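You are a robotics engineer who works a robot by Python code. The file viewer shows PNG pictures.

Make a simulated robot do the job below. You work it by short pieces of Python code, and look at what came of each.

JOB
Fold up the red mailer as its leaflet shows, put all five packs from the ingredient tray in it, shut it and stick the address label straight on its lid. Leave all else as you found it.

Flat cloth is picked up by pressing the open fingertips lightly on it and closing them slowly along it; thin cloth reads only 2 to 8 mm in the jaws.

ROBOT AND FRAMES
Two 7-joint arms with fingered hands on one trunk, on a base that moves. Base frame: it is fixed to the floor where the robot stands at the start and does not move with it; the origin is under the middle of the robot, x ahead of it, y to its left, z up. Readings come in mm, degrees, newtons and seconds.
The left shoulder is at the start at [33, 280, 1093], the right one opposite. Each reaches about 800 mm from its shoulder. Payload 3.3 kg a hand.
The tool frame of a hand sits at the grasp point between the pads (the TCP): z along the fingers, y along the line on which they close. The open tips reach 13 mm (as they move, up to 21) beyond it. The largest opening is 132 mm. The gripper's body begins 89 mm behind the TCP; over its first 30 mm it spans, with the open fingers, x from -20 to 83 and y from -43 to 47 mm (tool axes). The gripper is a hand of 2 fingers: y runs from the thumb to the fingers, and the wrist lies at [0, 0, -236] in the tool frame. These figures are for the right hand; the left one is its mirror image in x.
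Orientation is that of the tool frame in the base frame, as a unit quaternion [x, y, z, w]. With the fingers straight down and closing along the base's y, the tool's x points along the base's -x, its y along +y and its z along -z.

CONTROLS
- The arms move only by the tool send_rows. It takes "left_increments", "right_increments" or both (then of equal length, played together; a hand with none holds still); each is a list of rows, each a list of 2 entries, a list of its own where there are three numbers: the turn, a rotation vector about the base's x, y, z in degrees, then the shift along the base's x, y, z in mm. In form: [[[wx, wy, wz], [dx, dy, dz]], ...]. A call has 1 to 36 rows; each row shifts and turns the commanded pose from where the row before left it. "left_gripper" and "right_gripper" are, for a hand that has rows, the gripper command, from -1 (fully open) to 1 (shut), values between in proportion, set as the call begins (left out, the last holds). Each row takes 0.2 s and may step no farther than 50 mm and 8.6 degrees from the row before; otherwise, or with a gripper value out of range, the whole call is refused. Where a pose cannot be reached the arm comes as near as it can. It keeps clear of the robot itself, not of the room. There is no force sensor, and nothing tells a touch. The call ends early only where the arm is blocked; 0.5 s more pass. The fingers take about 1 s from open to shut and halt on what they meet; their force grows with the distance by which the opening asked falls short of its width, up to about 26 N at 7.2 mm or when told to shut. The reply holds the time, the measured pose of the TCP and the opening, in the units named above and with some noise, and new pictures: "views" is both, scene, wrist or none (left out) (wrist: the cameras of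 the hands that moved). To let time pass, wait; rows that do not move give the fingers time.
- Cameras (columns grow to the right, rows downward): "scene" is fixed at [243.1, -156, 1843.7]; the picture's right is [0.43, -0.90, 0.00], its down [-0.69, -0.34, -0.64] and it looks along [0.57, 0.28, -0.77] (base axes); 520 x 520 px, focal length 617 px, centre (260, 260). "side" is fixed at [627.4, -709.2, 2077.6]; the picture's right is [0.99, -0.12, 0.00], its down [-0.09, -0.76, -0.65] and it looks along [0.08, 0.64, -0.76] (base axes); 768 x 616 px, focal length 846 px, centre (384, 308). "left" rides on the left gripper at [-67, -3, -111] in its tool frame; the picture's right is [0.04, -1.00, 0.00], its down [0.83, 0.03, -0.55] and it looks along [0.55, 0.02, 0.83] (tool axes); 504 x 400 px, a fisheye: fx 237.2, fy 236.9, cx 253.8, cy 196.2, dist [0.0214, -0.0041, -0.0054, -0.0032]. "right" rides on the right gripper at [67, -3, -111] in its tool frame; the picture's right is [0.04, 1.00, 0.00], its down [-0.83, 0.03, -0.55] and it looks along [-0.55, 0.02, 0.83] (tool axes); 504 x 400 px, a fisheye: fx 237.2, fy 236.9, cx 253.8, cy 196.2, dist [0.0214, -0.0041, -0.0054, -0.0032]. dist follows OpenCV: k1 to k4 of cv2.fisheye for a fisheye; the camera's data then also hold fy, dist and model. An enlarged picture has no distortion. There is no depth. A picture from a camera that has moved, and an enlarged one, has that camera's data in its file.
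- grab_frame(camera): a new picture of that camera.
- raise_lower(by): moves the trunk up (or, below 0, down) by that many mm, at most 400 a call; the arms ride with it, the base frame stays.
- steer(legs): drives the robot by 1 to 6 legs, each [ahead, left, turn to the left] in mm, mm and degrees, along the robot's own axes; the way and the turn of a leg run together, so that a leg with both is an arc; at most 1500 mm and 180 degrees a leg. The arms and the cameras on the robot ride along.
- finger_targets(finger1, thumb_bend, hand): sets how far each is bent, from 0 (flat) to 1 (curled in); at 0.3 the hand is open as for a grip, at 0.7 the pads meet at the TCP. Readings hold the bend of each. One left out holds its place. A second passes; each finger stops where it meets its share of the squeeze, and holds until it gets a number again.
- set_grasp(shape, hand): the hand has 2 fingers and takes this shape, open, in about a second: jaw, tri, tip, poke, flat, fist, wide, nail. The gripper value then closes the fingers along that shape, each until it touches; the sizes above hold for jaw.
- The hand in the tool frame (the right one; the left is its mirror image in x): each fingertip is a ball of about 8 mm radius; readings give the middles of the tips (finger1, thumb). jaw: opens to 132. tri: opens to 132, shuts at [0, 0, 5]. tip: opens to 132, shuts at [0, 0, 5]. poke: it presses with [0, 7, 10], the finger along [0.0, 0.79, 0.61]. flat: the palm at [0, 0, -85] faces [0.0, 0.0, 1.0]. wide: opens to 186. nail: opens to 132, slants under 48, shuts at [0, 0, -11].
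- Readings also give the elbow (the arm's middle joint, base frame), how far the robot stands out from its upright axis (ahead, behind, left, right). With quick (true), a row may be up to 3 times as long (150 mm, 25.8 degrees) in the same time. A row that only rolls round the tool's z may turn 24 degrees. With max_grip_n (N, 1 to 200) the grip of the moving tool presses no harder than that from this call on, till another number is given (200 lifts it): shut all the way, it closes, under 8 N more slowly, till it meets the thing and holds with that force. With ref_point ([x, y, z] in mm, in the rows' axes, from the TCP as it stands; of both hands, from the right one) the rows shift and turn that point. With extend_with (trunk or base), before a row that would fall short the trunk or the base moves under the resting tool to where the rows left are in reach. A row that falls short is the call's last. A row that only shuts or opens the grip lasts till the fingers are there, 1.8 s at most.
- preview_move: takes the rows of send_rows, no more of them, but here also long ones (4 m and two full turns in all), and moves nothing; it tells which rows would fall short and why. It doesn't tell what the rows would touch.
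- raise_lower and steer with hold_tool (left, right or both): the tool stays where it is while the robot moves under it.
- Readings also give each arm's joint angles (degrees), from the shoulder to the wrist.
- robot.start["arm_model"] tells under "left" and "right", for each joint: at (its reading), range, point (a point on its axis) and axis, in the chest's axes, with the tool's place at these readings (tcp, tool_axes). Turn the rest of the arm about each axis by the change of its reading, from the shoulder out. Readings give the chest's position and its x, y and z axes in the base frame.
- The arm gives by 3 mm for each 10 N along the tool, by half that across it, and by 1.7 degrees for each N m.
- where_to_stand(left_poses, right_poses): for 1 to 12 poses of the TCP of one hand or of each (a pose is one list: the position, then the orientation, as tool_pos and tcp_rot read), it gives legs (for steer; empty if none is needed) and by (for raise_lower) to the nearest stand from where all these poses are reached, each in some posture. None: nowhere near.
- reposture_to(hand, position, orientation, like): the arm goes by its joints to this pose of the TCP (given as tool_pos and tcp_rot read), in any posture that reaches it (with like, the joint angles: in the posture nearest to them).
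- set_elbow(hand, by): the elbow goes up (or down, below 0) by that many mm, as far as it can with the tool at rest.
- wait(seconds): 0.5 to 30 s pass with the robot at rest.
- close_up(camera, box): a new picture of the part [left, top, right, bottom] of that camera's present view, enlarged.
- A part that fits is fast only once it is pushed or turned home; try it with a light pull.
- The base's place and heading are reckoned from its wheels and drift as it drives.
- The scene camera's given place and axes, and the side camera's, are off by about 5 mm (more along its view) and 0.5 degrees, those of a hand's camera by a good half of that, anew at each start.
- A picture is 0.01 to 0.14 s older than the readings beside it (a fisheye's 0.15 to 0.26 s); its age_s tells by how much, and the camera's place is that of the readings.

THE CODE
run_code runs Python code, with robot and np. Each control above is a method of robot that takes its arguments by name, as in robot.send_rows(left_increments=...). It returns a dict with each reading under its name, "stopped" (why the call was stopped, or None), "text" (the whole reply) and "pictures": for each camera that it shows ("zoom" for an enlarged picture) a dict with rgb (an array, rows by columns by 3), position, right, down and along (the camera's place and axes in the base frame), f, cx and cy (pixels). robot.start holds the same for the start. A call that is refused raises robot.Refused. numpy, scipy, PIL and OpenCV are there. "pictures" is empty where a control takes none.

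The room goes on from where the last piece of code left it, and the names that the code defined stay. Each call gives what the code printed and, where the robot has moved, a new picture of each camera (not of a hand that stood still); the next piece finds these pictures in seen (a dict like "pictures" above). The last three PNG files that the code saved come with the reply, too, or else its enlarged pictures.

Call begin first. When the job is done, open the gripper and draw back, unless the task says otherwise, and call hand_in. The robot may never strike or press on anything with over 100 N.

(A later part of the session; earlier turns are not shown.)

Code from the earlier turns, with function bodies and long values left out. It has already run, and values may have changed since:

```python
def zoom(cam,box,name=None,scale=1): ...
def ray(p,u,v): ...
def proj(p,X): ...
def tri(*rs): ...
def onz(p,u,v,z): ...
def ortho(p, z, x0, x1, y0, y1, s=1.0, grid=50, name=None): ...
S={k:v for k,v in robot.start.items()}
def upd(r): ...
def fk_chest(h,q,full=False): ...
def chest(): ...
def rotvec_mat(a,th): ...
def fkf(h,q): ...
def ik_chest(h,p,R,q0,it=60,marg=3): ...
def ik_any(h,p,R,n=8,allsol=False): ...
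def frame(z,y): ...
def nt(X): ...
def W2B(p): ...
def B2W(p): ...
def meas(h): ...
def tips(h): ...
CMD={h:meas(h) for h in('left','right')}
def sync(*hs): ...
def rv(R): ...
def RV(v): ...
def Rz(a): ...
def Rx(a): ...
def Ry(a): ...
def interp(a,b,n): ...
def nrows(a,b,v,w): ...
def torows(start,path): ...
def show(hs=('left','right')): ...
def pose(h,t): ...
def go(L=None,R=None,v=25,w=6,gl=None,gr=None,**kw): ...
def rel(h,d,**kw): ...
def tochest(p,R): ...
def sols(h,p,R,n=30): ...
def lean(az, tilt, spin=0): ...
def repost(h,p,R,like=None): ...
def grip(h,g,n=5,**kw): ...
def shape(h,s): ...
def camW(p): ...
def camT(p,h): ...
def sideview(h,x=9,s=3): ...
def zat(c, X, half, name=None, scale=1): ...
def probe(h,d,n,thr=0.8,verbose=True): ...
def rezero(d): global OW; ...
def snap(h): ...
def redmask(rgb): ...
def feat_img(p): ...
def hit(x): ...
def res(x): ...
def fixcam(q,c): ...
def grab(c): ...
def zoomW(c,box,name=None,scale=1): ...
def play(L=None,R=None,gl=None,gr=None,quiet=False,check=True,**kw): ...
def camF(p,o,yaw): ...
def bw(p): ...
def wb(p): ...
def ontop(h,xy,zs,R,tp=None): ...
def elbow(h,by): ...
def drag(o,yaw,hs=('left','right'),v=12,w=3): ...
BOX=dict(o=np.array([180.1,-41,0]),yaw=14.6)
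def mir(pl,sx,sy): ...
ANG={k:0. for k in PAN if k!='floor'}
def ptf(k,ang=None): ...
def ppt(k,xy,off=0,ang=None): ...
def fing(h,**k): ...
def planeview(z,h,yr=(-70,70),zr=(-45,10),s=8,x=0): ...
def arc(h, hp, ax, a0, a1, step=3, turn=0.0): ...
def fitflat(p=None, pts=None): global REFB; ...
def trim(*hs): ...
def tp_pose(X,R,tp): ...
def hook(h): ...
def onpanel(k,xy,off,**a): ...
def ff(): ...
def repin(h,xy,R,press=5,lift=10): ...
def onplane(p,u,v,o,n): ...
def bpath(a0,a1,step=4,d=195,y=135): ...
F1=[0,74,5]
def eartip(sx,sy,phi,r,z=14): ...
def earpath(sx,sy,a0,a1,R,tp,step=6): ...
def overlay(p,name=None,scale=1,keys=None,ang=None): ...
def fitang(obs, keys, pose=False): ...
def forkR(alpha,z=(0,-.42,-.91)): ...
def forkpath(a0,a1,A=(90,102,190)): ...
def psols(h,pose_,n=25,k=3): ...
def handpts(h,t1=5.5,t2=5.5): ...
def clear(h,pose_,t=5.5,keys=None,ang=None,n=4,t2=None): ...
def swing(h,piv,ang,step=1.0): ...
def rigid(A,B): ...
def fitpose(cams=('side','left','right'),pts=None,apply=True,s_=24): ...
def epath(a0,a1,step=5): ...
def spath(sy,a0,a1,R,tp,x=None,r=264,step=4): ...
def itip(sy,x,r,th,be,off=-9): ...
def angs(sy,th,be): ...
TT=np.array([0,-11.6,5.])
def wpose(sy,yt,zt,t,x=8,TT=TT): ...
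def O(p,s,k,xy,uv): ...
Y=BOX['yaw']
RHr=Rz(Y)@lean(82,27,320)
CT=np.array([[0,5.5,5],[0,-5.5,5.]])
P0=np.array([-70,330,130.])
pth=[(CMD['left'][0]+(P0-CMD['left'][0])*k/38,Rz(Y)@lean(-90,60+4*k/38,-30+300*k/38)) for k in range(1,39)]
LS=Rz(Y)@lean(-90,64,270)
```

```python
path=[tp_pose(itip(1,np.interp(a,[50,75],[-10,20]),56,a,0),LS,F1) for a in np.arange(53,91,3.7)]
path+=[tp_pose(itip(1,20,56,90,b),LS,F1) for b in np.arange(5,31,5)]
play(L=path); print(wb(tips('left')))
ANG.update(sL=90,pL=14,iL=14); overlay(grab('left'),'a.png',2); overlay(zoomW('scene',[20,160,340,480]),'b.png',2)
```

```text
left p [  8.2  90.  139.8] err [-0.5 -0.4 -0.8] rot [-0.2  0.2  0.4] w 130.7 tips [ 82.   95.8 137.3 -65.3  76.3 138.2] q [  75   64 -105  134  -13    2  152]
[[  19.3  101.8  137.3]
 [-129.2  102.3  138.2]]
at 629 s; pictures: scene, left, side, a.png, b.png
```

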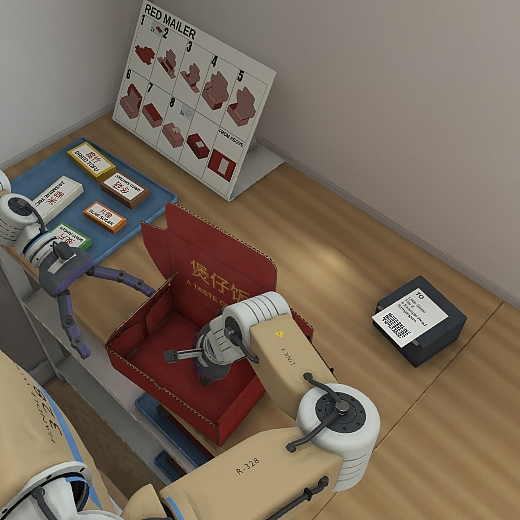

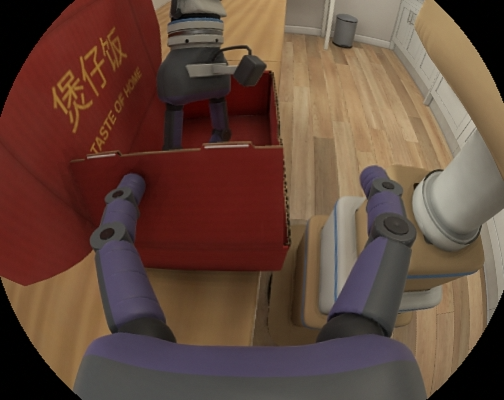

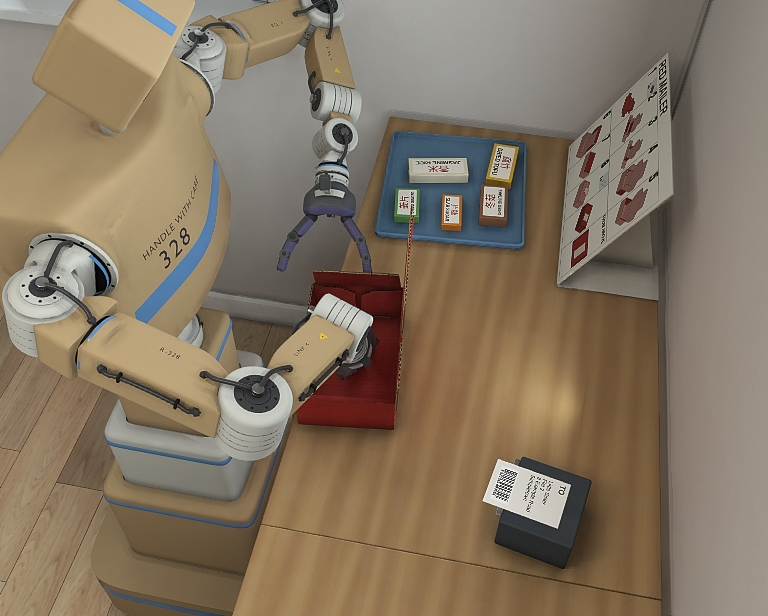

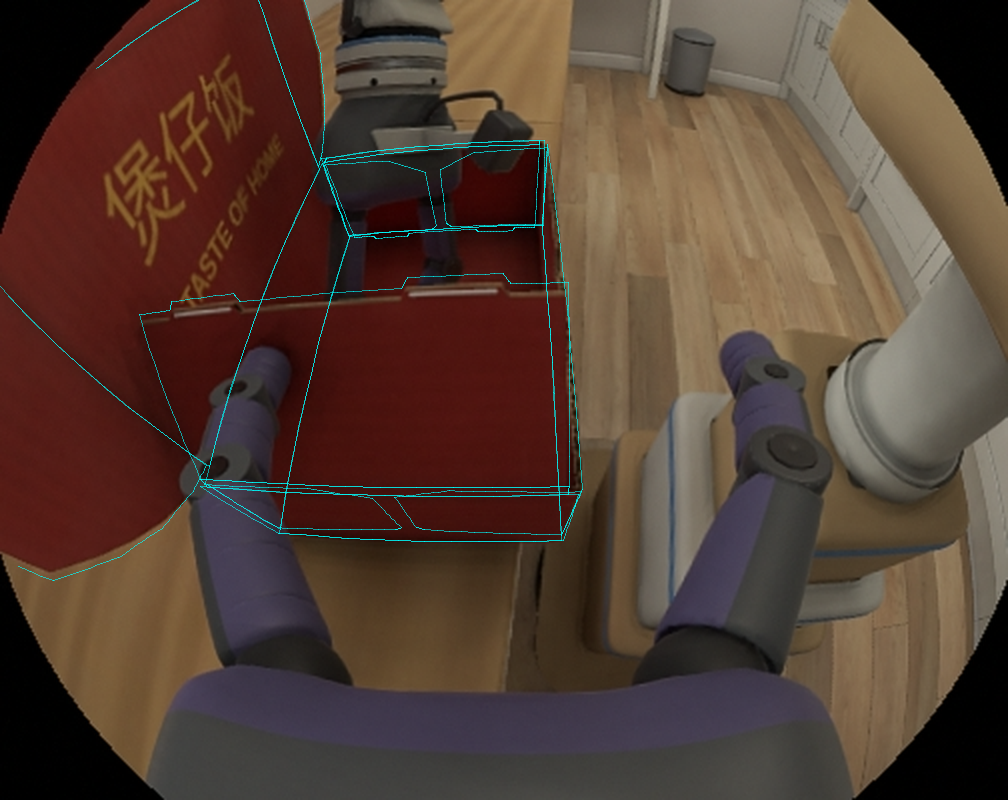

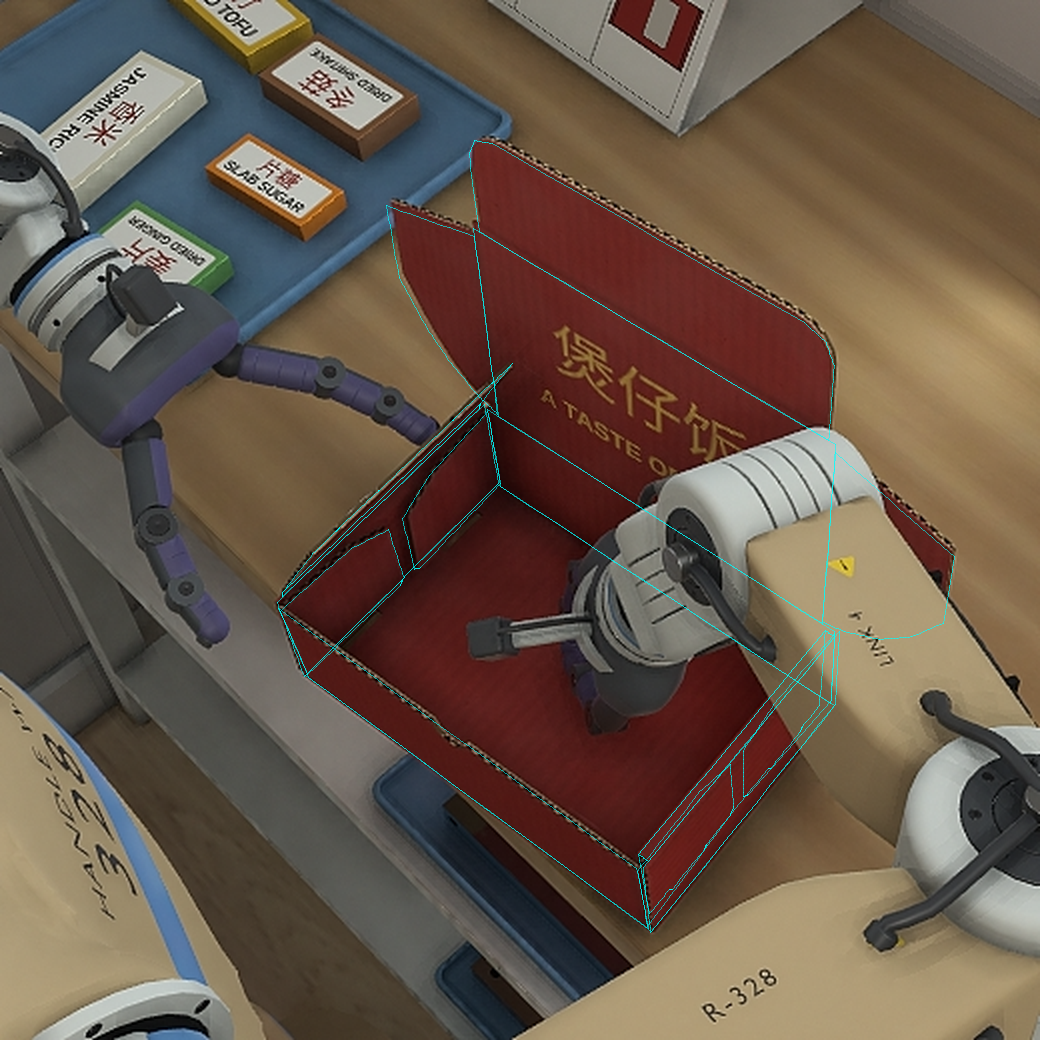

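```python
path1=[tp_pose(itip(1,x,r,90,be),Rz(Y)@lean(-90,t,s),F1) for x,r,be,t,s in zip(np.linspace(20,10,12),np.linspace(57,54,12),np.linspace(31,72,12),np.linspace(64,50,12),np.linspace(270,262,12))]
X=itip(1,10,54,90,72)
path2=[tp_pose(X,Rz(Y)@lean(-90,t,s),F1) for t,s in zip(np.linspace(48,24,16),np.linspace(257,180,16))]
def handgap(pl,pr,tl=75,tr=5.5):
    a=handpts('left',tl,tl);b=handpts('right',tr,tr)
    A=np.array([pl[0]+pl[1]@x for x,_,_ in a]);B=np.array([pr[0]+pr[1]@x for x,_,_ in b])
    D=np.linalg.norm(A[:,None]-B[None],axis=2)-np.array([r for _,r,_ in a])[:,None]-np.array([r for _,r,_ in b])[None]
    i,j=np.unravel_index(D.argmin(),D.shape); return round(D.min()),a[i][2],b[j][2]
print([handgap(p,meas('right')) for p in (path1+path2)[::5]], handgap(wpose(1,130,35,4),meas('right'),50))
play(L=path1); play(L=path2)
fing('left',thumb_bend=0.68)
print(wb(tips('left')))
ANG.update(pL=35,iL=35); overlay(grab('left'),'a.png',2)
```

```text
[(99, 'f1tip', 'f12'), (81, 'f1tip', 'f12'), (65, 'f1tip', 'f12'), (62, 'f1tip', 'f12'), (62, 'f1tip', 'f12'), (62, 'f1tip', 'f12')] (37, 'f10', 'f11')
left p [  3.2  63.4 105.2] err [ 0.4 -1.6  0.2] rot [-0.2 -0.1  0.5] w 129.7 tips [ 76.6  62.1 109.8 -70.5  56.9  94.6] q [  81   51 -104  135  -26  -14  157]
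left p [ 66.9 130.5  84.9] err [-0.6 -2.9  0.7] rot [-0.5 -0.1  0.1] w 130.9 tips [ 76.8  61.2 111.5  58.3 196.5  50.7] q [ 100   38 -110  120  -50    0   88]
{'thumb_bend': 0.68} [[0.5, 74.8, 4.8], [0.4, -11.9, 4.7]] [0.3, 0.67]
[[  9.5  68.2 111.4]
 [  9.2 147.2  75.6]]
at 638 s; pictures: scene, left, side, a.png
```

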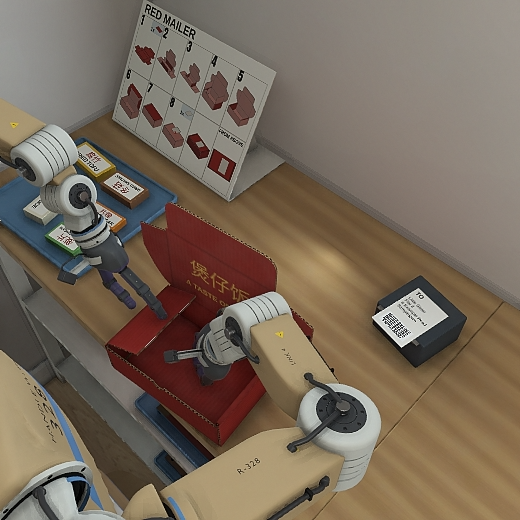

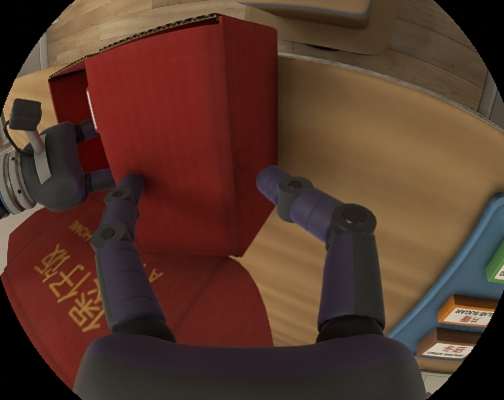

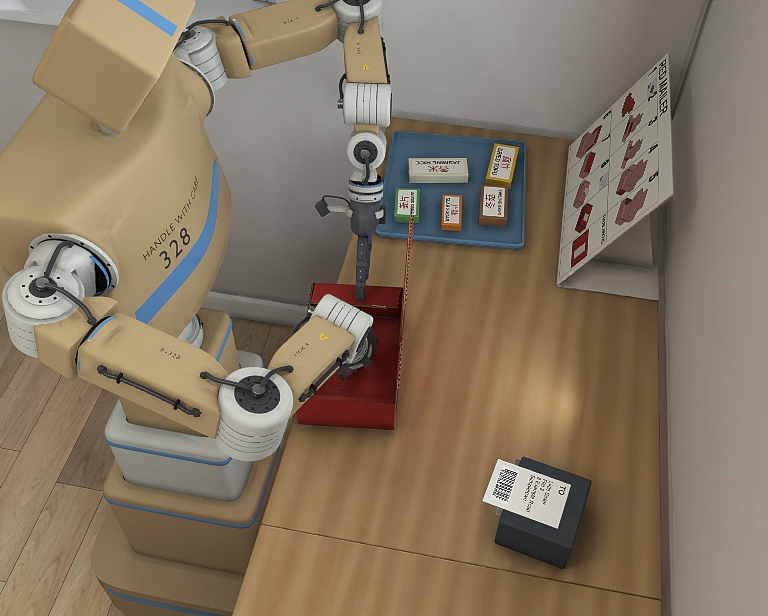

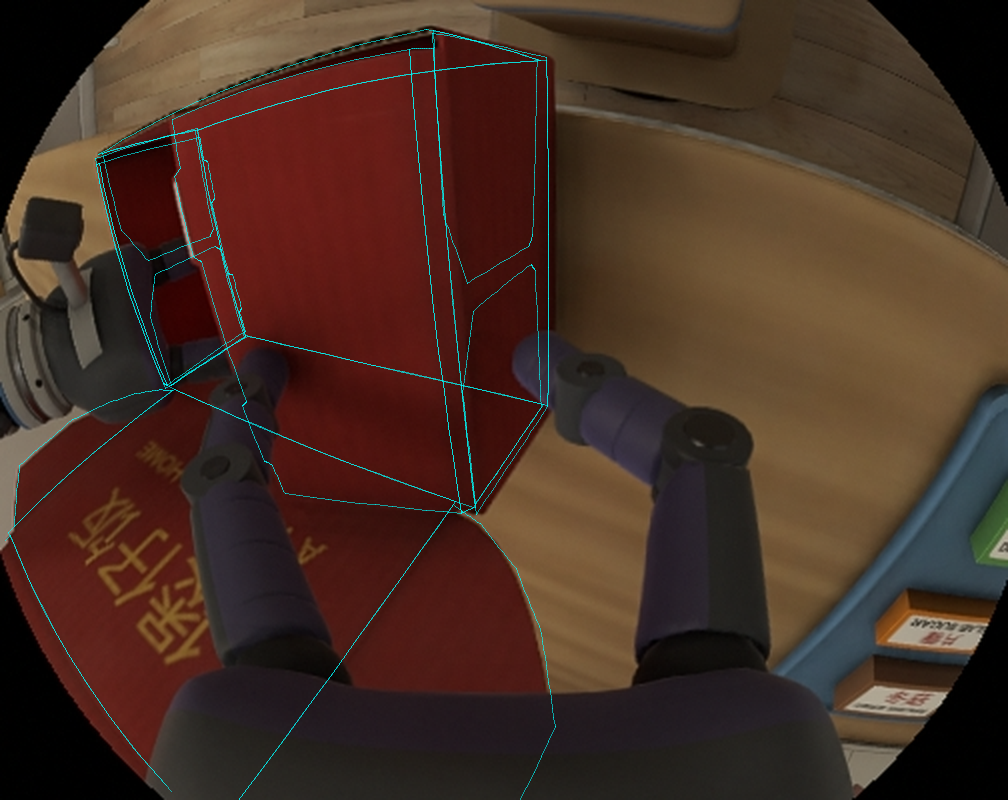

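```python
Xf=CMD['left'][0]+CMD['left'][1]@F1
pA=[tp_pose(Xf+Rz(Y)@np.array([0,4*k/6,0]),Rz(Y)@lean(-90,t,180),F1) for k,t in enumerate(np.linspace(24,46,7)[1:],1)]
print(wb(pA[-1][0]+pA[-1][1]@TT), wb(Xf))
pB=[wpose(1,135.5,z,t,9) for z,t in zip(np.linspace(46,38,6),np.linspace(46,35,6))]
play(L=pA+pB,max_grip_n=200); print(wb(tips('left')))
fing('left',finger1=0.42); print(wb(tips('left')))
play(L=[wpose(1,135,z,t,9) for z,t in zip(np.linspace(38,40,5),np.linspace(33,24,5))]); print(wb(tips('left')))
fing('left',finger1=0.44); print(wb(tips('left')))
ANG.update(pL=60,iL=60); overlay(grab('left'),'a.png',2)
```

```text
[ 10.  134.9  48.1] [ 10.   71.4 109.7]
left p [ 66.9 120.3  49. ] err [-1.2 -0.9  0.3] rot [-0.2  0.   0. ] w 70.6 tips [ 76.4  57.8  87.8  66.3 127.3  38.3] q [  90   44 -112  118  -36   -3   75]
[[  8.7  65.   87.8]
 [  8.  135.1  38.3]]
{'finger1': 0.42} [[-0.2, 69.3, 3.7], [0.6, -11.3, 4.3]] [0.33, 0.69]
[[  7.5  69.   85.8]
 [  8.1 134.7  39.1]]
left p [ 66.3 117.   50.2] err [-2.2 -1.8  0.9] rot [-0.2 -0.   0.2] w 62.6 tips [ 75.5  54.8  71.8  65.1 126.2  41.8] q [  96   34 -111  117  -47   -4   87]
[[  7.4  62.1  71.8]
 [  6.7 134.2  41.8]]
{'finger1': 0.44} [[-0.4, 54.8, 5.3], [0.1, -10.3, 6.8]] [0.41, 0.7]
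[[  7.3  73.1  67.9]
 [  7.9 132.   40.1]]
at 646 s; pictures: scene, left, side, a.png
```

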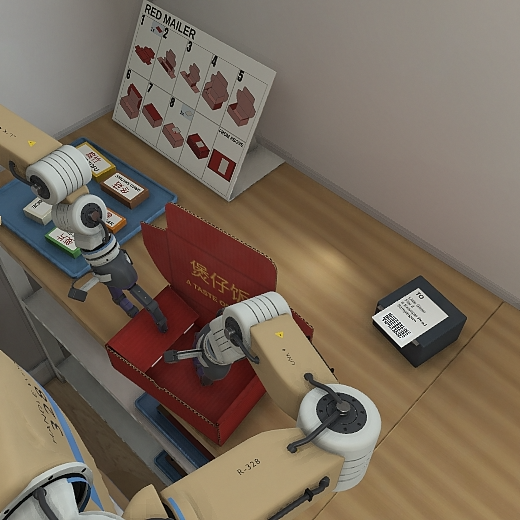

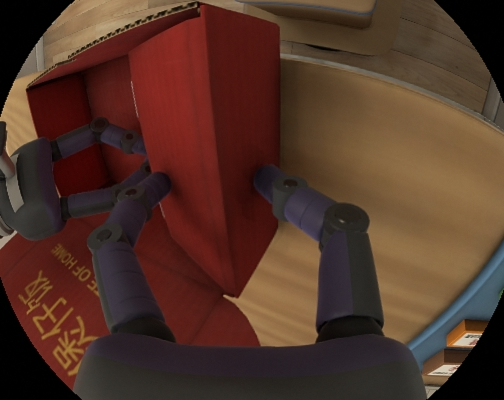

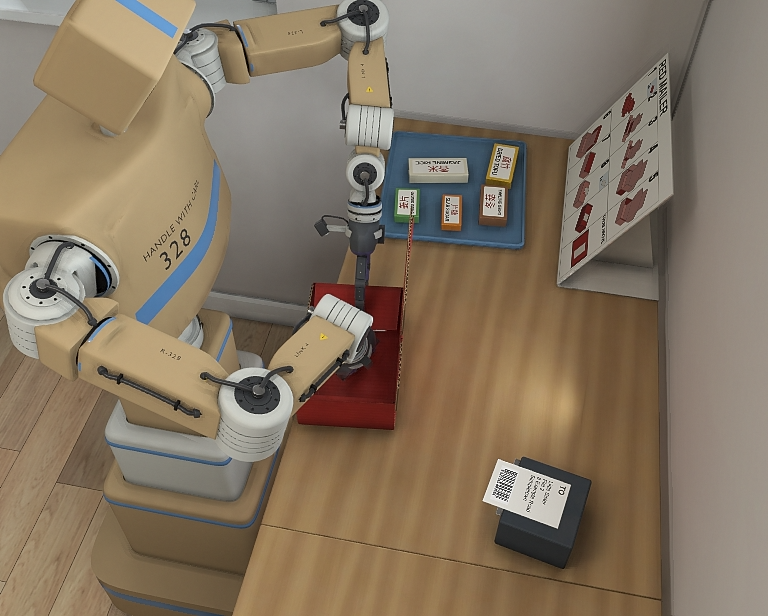

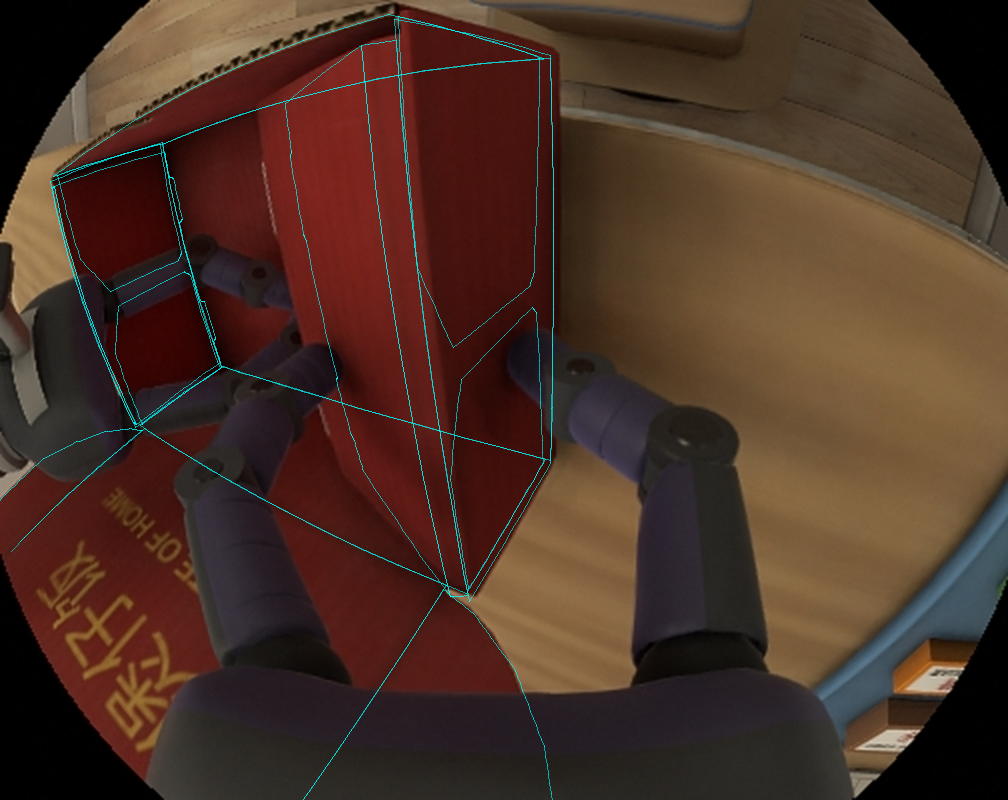

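```python
fing('left',finger1=0.46); print(wb(tips('left')))
play(L=[wpose(1,134,z,t,9) for z,t in zip(np.linspace(39,33,7),np.linspace(22,5,7))]); print(wb(tips('left')))
fing('left',finger1=0.58); print(wb(tips('left')))
zoomW('left',[100,0,330,330],'a.png',1.3)
grip('left',1,9,max_grip_n=200); print(S['left_fingertips'],wb(tips('left')))
zoomW('left',[100,0,330,330],'b.png',1.3)
```

```text
{'finger1': 0.46} [[-0.9, 46.2, 5.5], [-0.1, -13.0, 5.6]] [0.47, 0.69]
[[  6.7  80.3  64.4]
 [  7.4 134.3  40.1]]
left p [ 68.8 113.7  40.8] err [-0.2 -1.6  1.8] rot [-0.1 -0.   0.2] w 41.8 tips [ 74.3  69.4  40.   67.  125.1  34.9] q [ 101   13 -113  107  -62    3  100]
[[  8.1  76.8  40. ]
 [  8.4 132.9  34.9]]
{'finger1': 0.58} [[0.0, 32.0, 6.0], [-0.1, -12.0, 3.7]] [0.55, 0.67]
[[  8.7  88.2  35.4]
 [  8.5 132.2  34. ]]
left p [ 69.2 115.3  38. ] err [ 0.2 -0.  -1. ] rot [0.2 0.  0.2] w 22.0 tips [ 73.   90.9  36.6  68.6 123.7  34.1] q [ 101   13 -114  107  -62    3  100]
[[0.4, 24.4, 3.5], [0.6, -8.7, 3.2]] [[  9.7  98.2  36.6]
 [  9.8 131.2  34.1]]
at 653 s; pictures: scene, left, side, a.png, b.png
```

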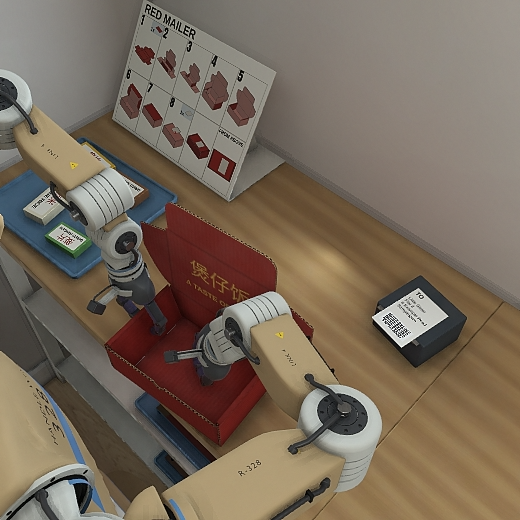

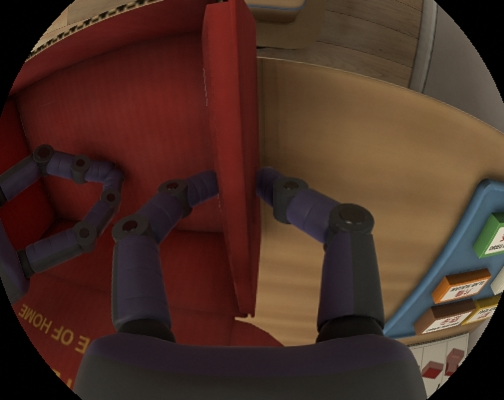

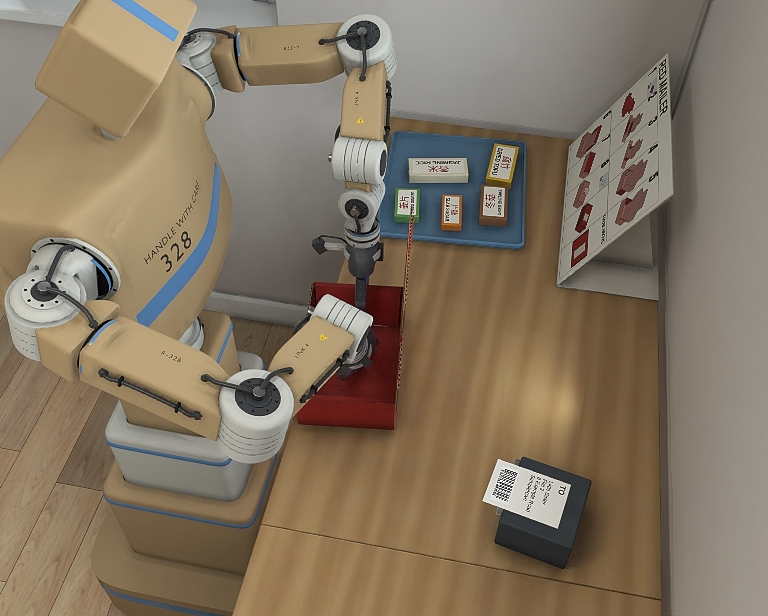

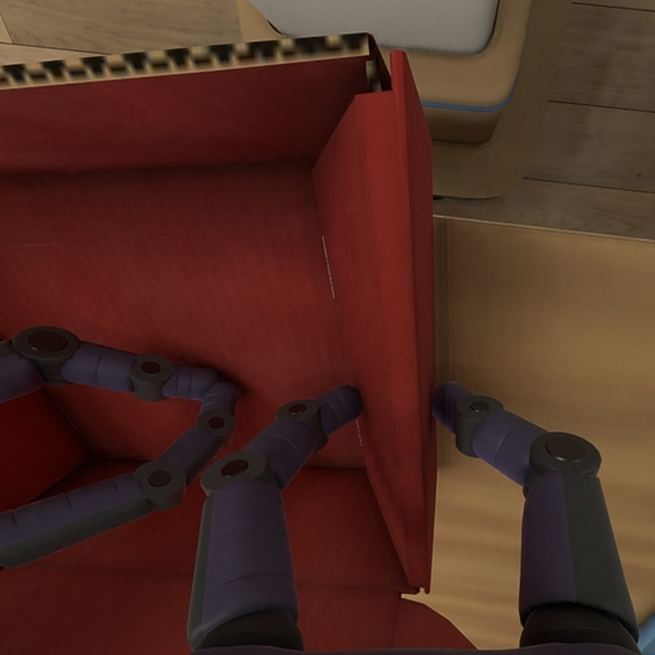

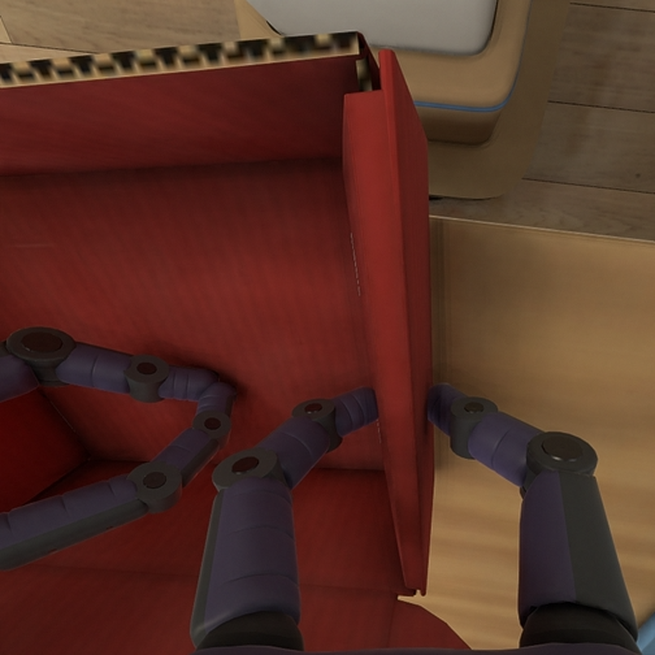

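```python
go(L=CMD['left'][0]+Rz(Y)@np.array([0,3,0]),v=1.5); print(S['left_fingertips'],wb(tips('left')))
grip('left',0.98,3,quiet=True); grip('left',1,6,max_grip_n=200); print(S['left_fingertips'],wb(tips('left')))
zoomW('left',[100,0,330,330],'b.png',1.3)
```

```text
left p [ 69.  115.7  38.2] err [ 0.5 -2.5 -0.8] rot [0.  0.  0.2] w 21.9 tips [ 72.8  91.4  36.8  68.5 124.1  34.3] q [ 101   13 -114  107  -62    2  100]
[[0.4, 24.4, 3.5], [0.6, -8.7, 3.2]] [[  9.6  98.7  36.8]
 [  9.7 131.7  34.3]]
left p [ 67.5 114.9  39.2] err [-1.  -3.3  0.2] rot [0.  0.  0.2] w 21.3 tips [ 70.1  88.8  36.8  67.  123.3  35.3] q [ 101   13 -114  107  -62    3  100]
[[-1.0, 25.9, 4.7], [0.6, -8.7, 3.2]] [[  6.6  96.5  36.8]
 [  8.1 131.1  35.3]]
at 656 s; pictures: scene, side, b.png
```

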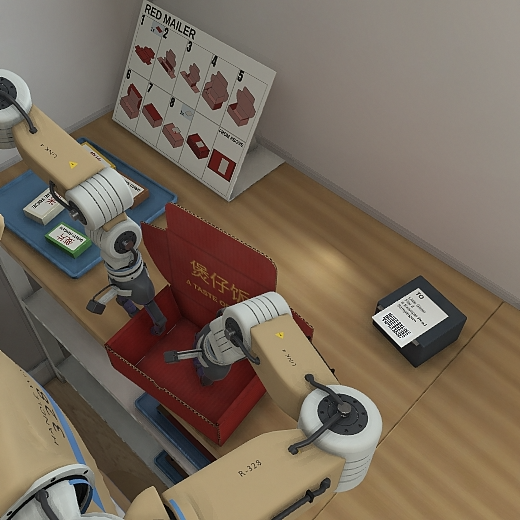

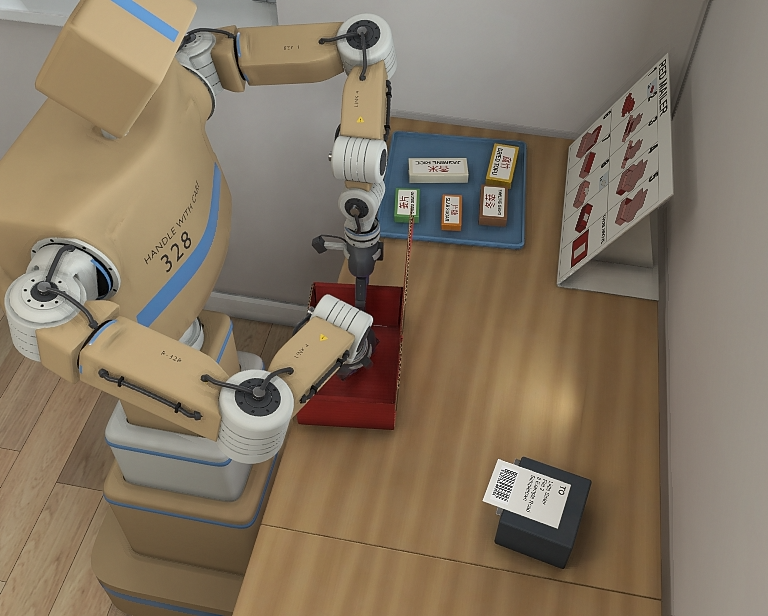

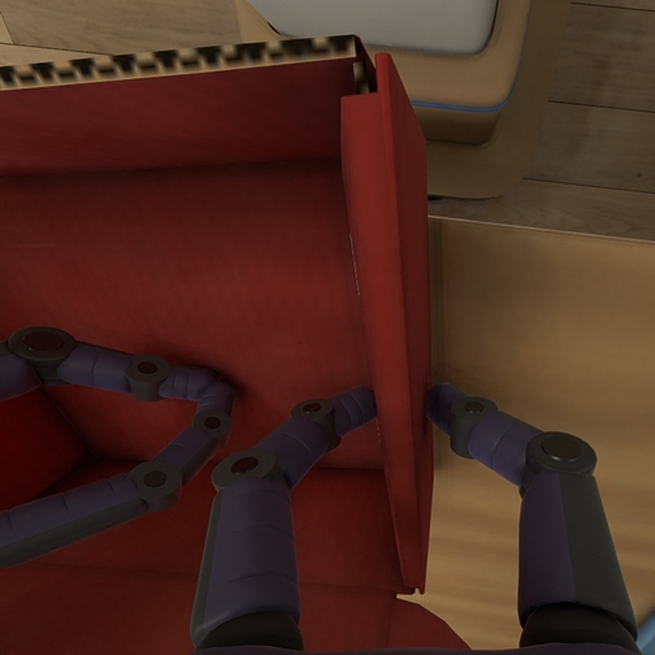

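```python
fing('left',finger1=0.53,thumb_bend=0.67); print(wb(tips('left')))
go(L=wpose(1,135,17,3,4),v=4,w=1); print(wb(tips('left')))
fing('left',finger1=0.74); print(wb(tips('left')))
grip('left',1,8,max_grip_n=200); print(S['left_fingertips'],wb(tips('left')))
zoomW('left',[100,0,330,330],'b.png',1.3)
```

```text
{'finger1': 0.53, 'thumb_bend': 0.67} [[0.1, 52.3, 5.2], [0.6, -13.4, 2.7]] [0.43, 0.66]
[[  9.   70.   39.6]
 [  9.3 135.7  36.5]]
left p [ 61.8 112.1  22. ] err [-2.1 -3.3 -0.6] rot [-0.3 -0.1  0.3] w 28.8 tips [ 66.4  81.   14.6  59.9 124.5  16.4] q [  99   11 -115  105  -62    1  101]
[[  1.9  89.2  14.6]
 [  1.2 133.3  16.4]]
{'finger1': 0.74} [[-0.3, 29.5, 11.5], [0.1, -11.7, 3.8]] [0.56, 0.67]
[[  2.1  91.6  13.5]
 [  2.3 133.2  18.6]]
left p [ 63.2 113.4  19.9] err [-0.7 -2.  -2.7] rot [-0.3 -0.1  0.3] w 5.5 tips [ 65.1 102.7  14.4  61.6 121.9  16.7] q [  99   11 -115  106  -62    1  101]
[[0.4, 10.5, 6.1], [-0.4, -8.8, 2.7]] [[  3.5 111.   14.4]
 [  2.6 130.4  16.7]]
at 664 s; pictures: scene, left, side, b.png
```

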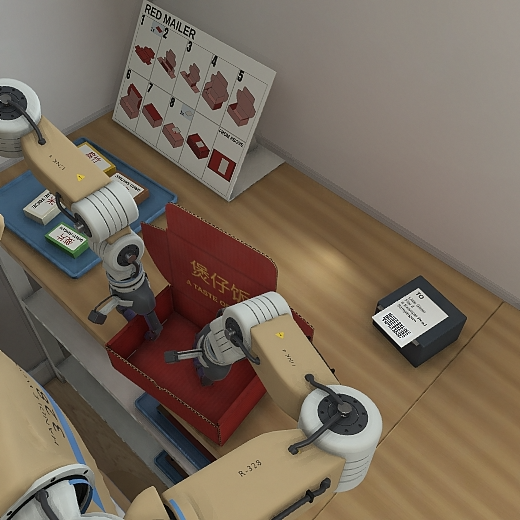

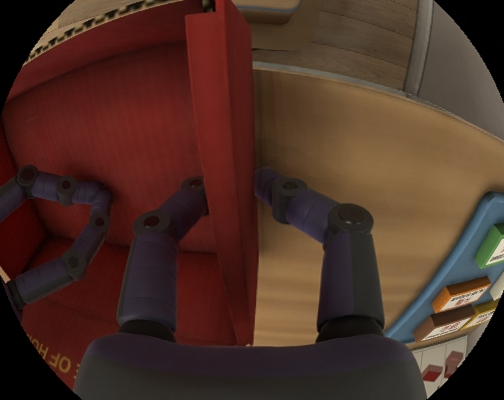

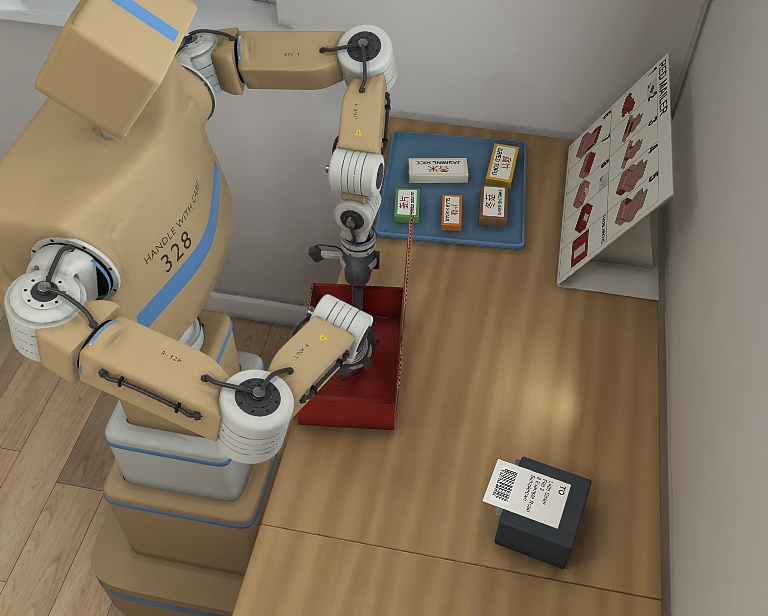

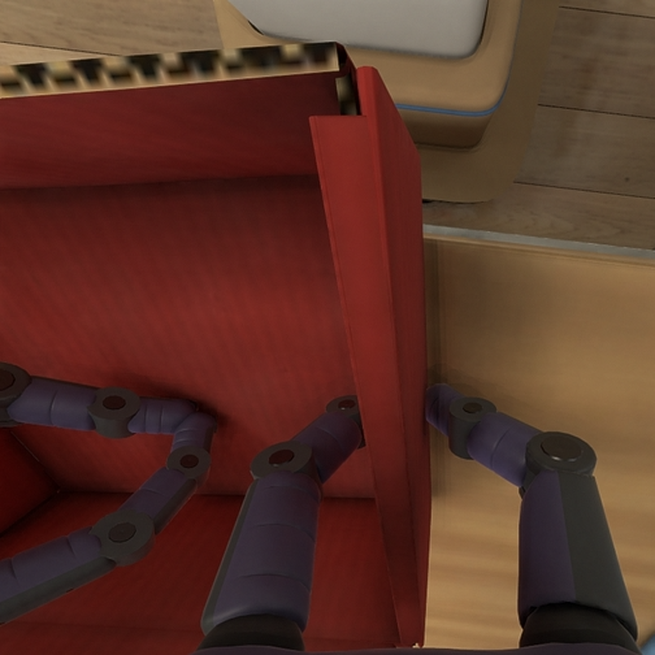

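```python
grip('left',0.1,6)
ANG.update(pL=90,iL=90)
go(R=CMD['right'][0]+[0,-3,25])
upd(robot.wait(seconds=1))
zat('right',bw([5,115,10]),75,'a.png',1.7)
zat('left',bw([5,-115,10]),75,'b.png',1.7)
overlay(zoomW('scene',[60,240,320,480]),'c.png',2)
```

```text
left p [ 63.2 114.   22.1] err [-0.7 -1.4 -0.5] rot [-0.2  0.   0.3] w 59.4 tips [ 67.9  76.6  18.3  57.5 150.7  15. ] q [  99   11 -115  106  -62    1  101]
right p [89.6 -7.3 36.5] err [1.2 0.8 2. ] rot [-0.1  0.4  0.1] w 0.3 tips [94.2  1.2 34.2 89.2 -6.8 33.7] q [ 81  17 -93  96 -59  -4 108]
at 669 s; pictures: scene, right, left, side, a.png, b.png, c.png
```

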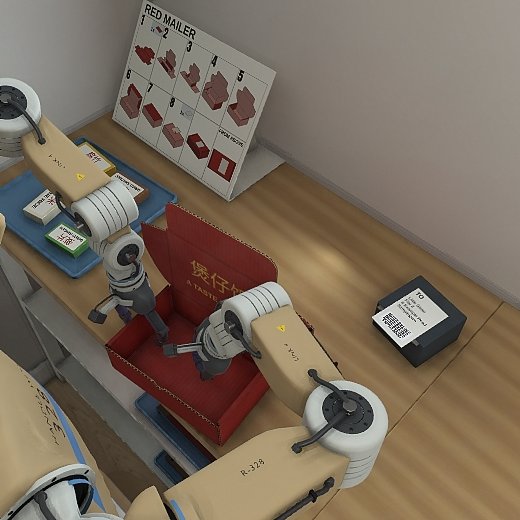

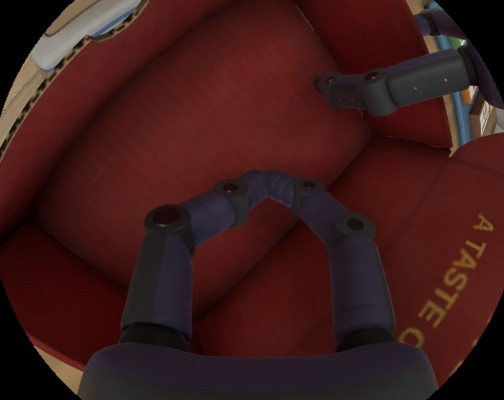

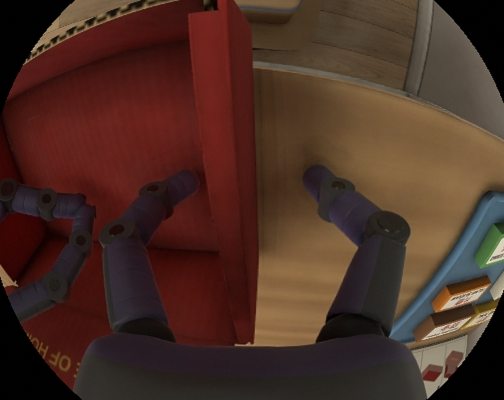

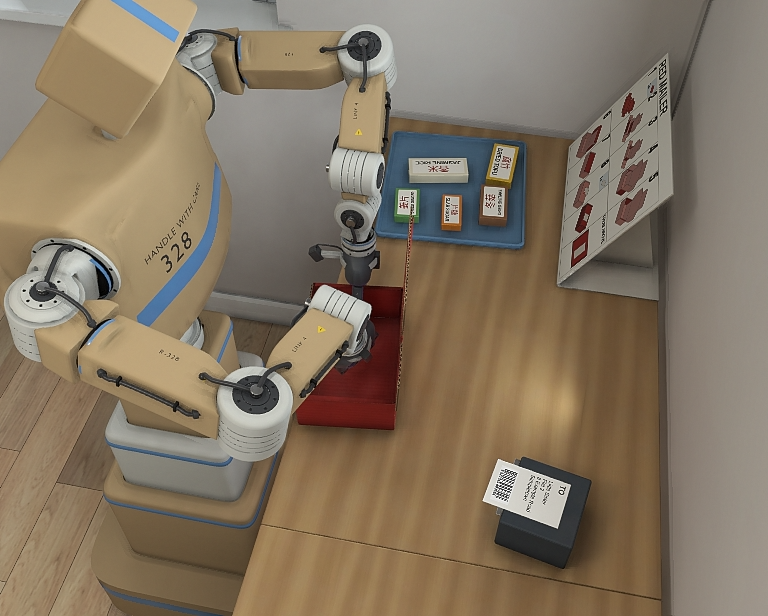

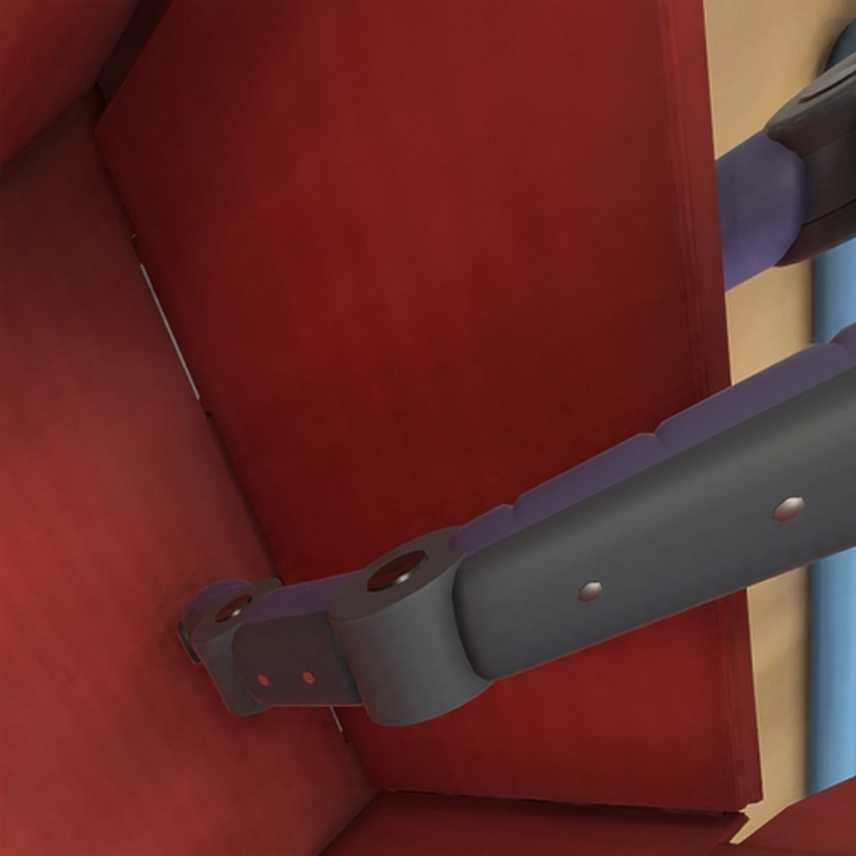

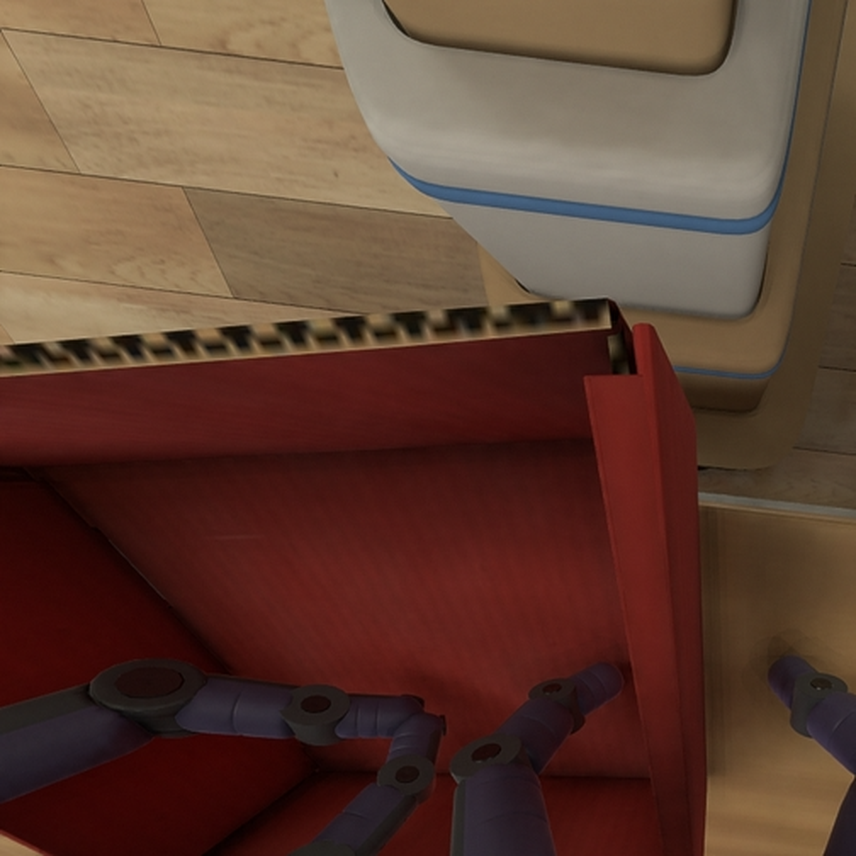

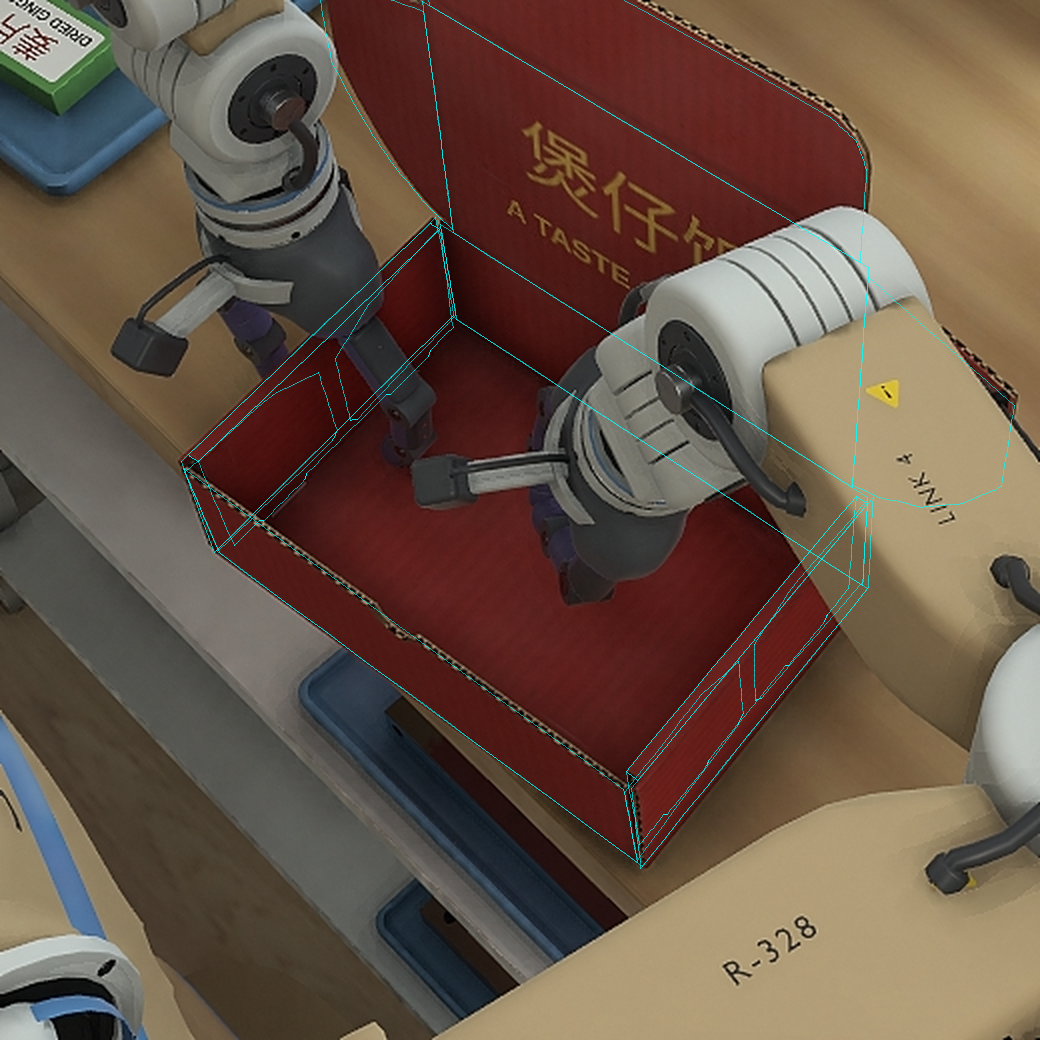

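```python
go(L=CMD['left'][0]+[-5,0,105],R=CMD['right'][0]+[-10,-30,100],v=20)
go(R=(np.array([30,-200,150.]),lean(60,35,0)))
tS=zoomW('side',[380,125,540,255],'a.png',1.7)
tC=zoomW('scene',[0,125,185,290],'b.png',2.4)
```

```text
left p [ 59.8 112.9 126. ] err [ 0.9 -2.5 -1.6] rot [-0.3 -0.1  0.3] w 59.4 tips [ 64.5  75.5 122.3  54.1 149.5 118.8] q [ 112   14 -106  112  -69   14  106]
right p [ 78.3 -36.9 135.6] err [-0.1  1.1  1.1] rot [0.1 0.3 0. ] w 0.3 tips [ 82.9 -28.4 133.3  77.9 -36.4 132.8] q [ 92  24 -84 109 -69   5 119]
right hand would fall short: row 7 (row 7: joint 4 at its end (1 is at the shoulder); short by 19.0 mm and 5.0 degrees; the last pose is in reach with the trunk moved by 50.0 mm; with extend_with the robot looks for a place from which the rows are in reach)
right fingertips at the last pose, as now bent (base frame): [[587.0, 29.0, 1013.0], [584.0, 20.0, 1010.0]]
Traceback (most recent call last):
  File "code126", line 2, in <module>
    go(R=(np.array([30,-200,150.]),lean(60,35,0)))
    ~~^^^^^^^^^^^^^^^^^^^^^^^^^^^^^^^^^^^^^^^^^^^^
  File "code13", line 50, in go
    return play(interp(CMD['left'],T['left'],n) if 'left' in T else None,interp(CMD['right'],T['right'],n) if 'right' in T else None,gl,gr,**kw)
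  File "code23", line 22, in play
    if 'every row is in reach' not in pv: print(pv); raise RuntimeError('out of reach (not moved)')
                                                     ^^^^^^^^^^^^^^^^^^^^^^^^^^^^^^^^^^^^^^^^^^^^^^
RuntimeError: out of reach (not moved)
at 671 s; pictures: scene, right, left, side
```

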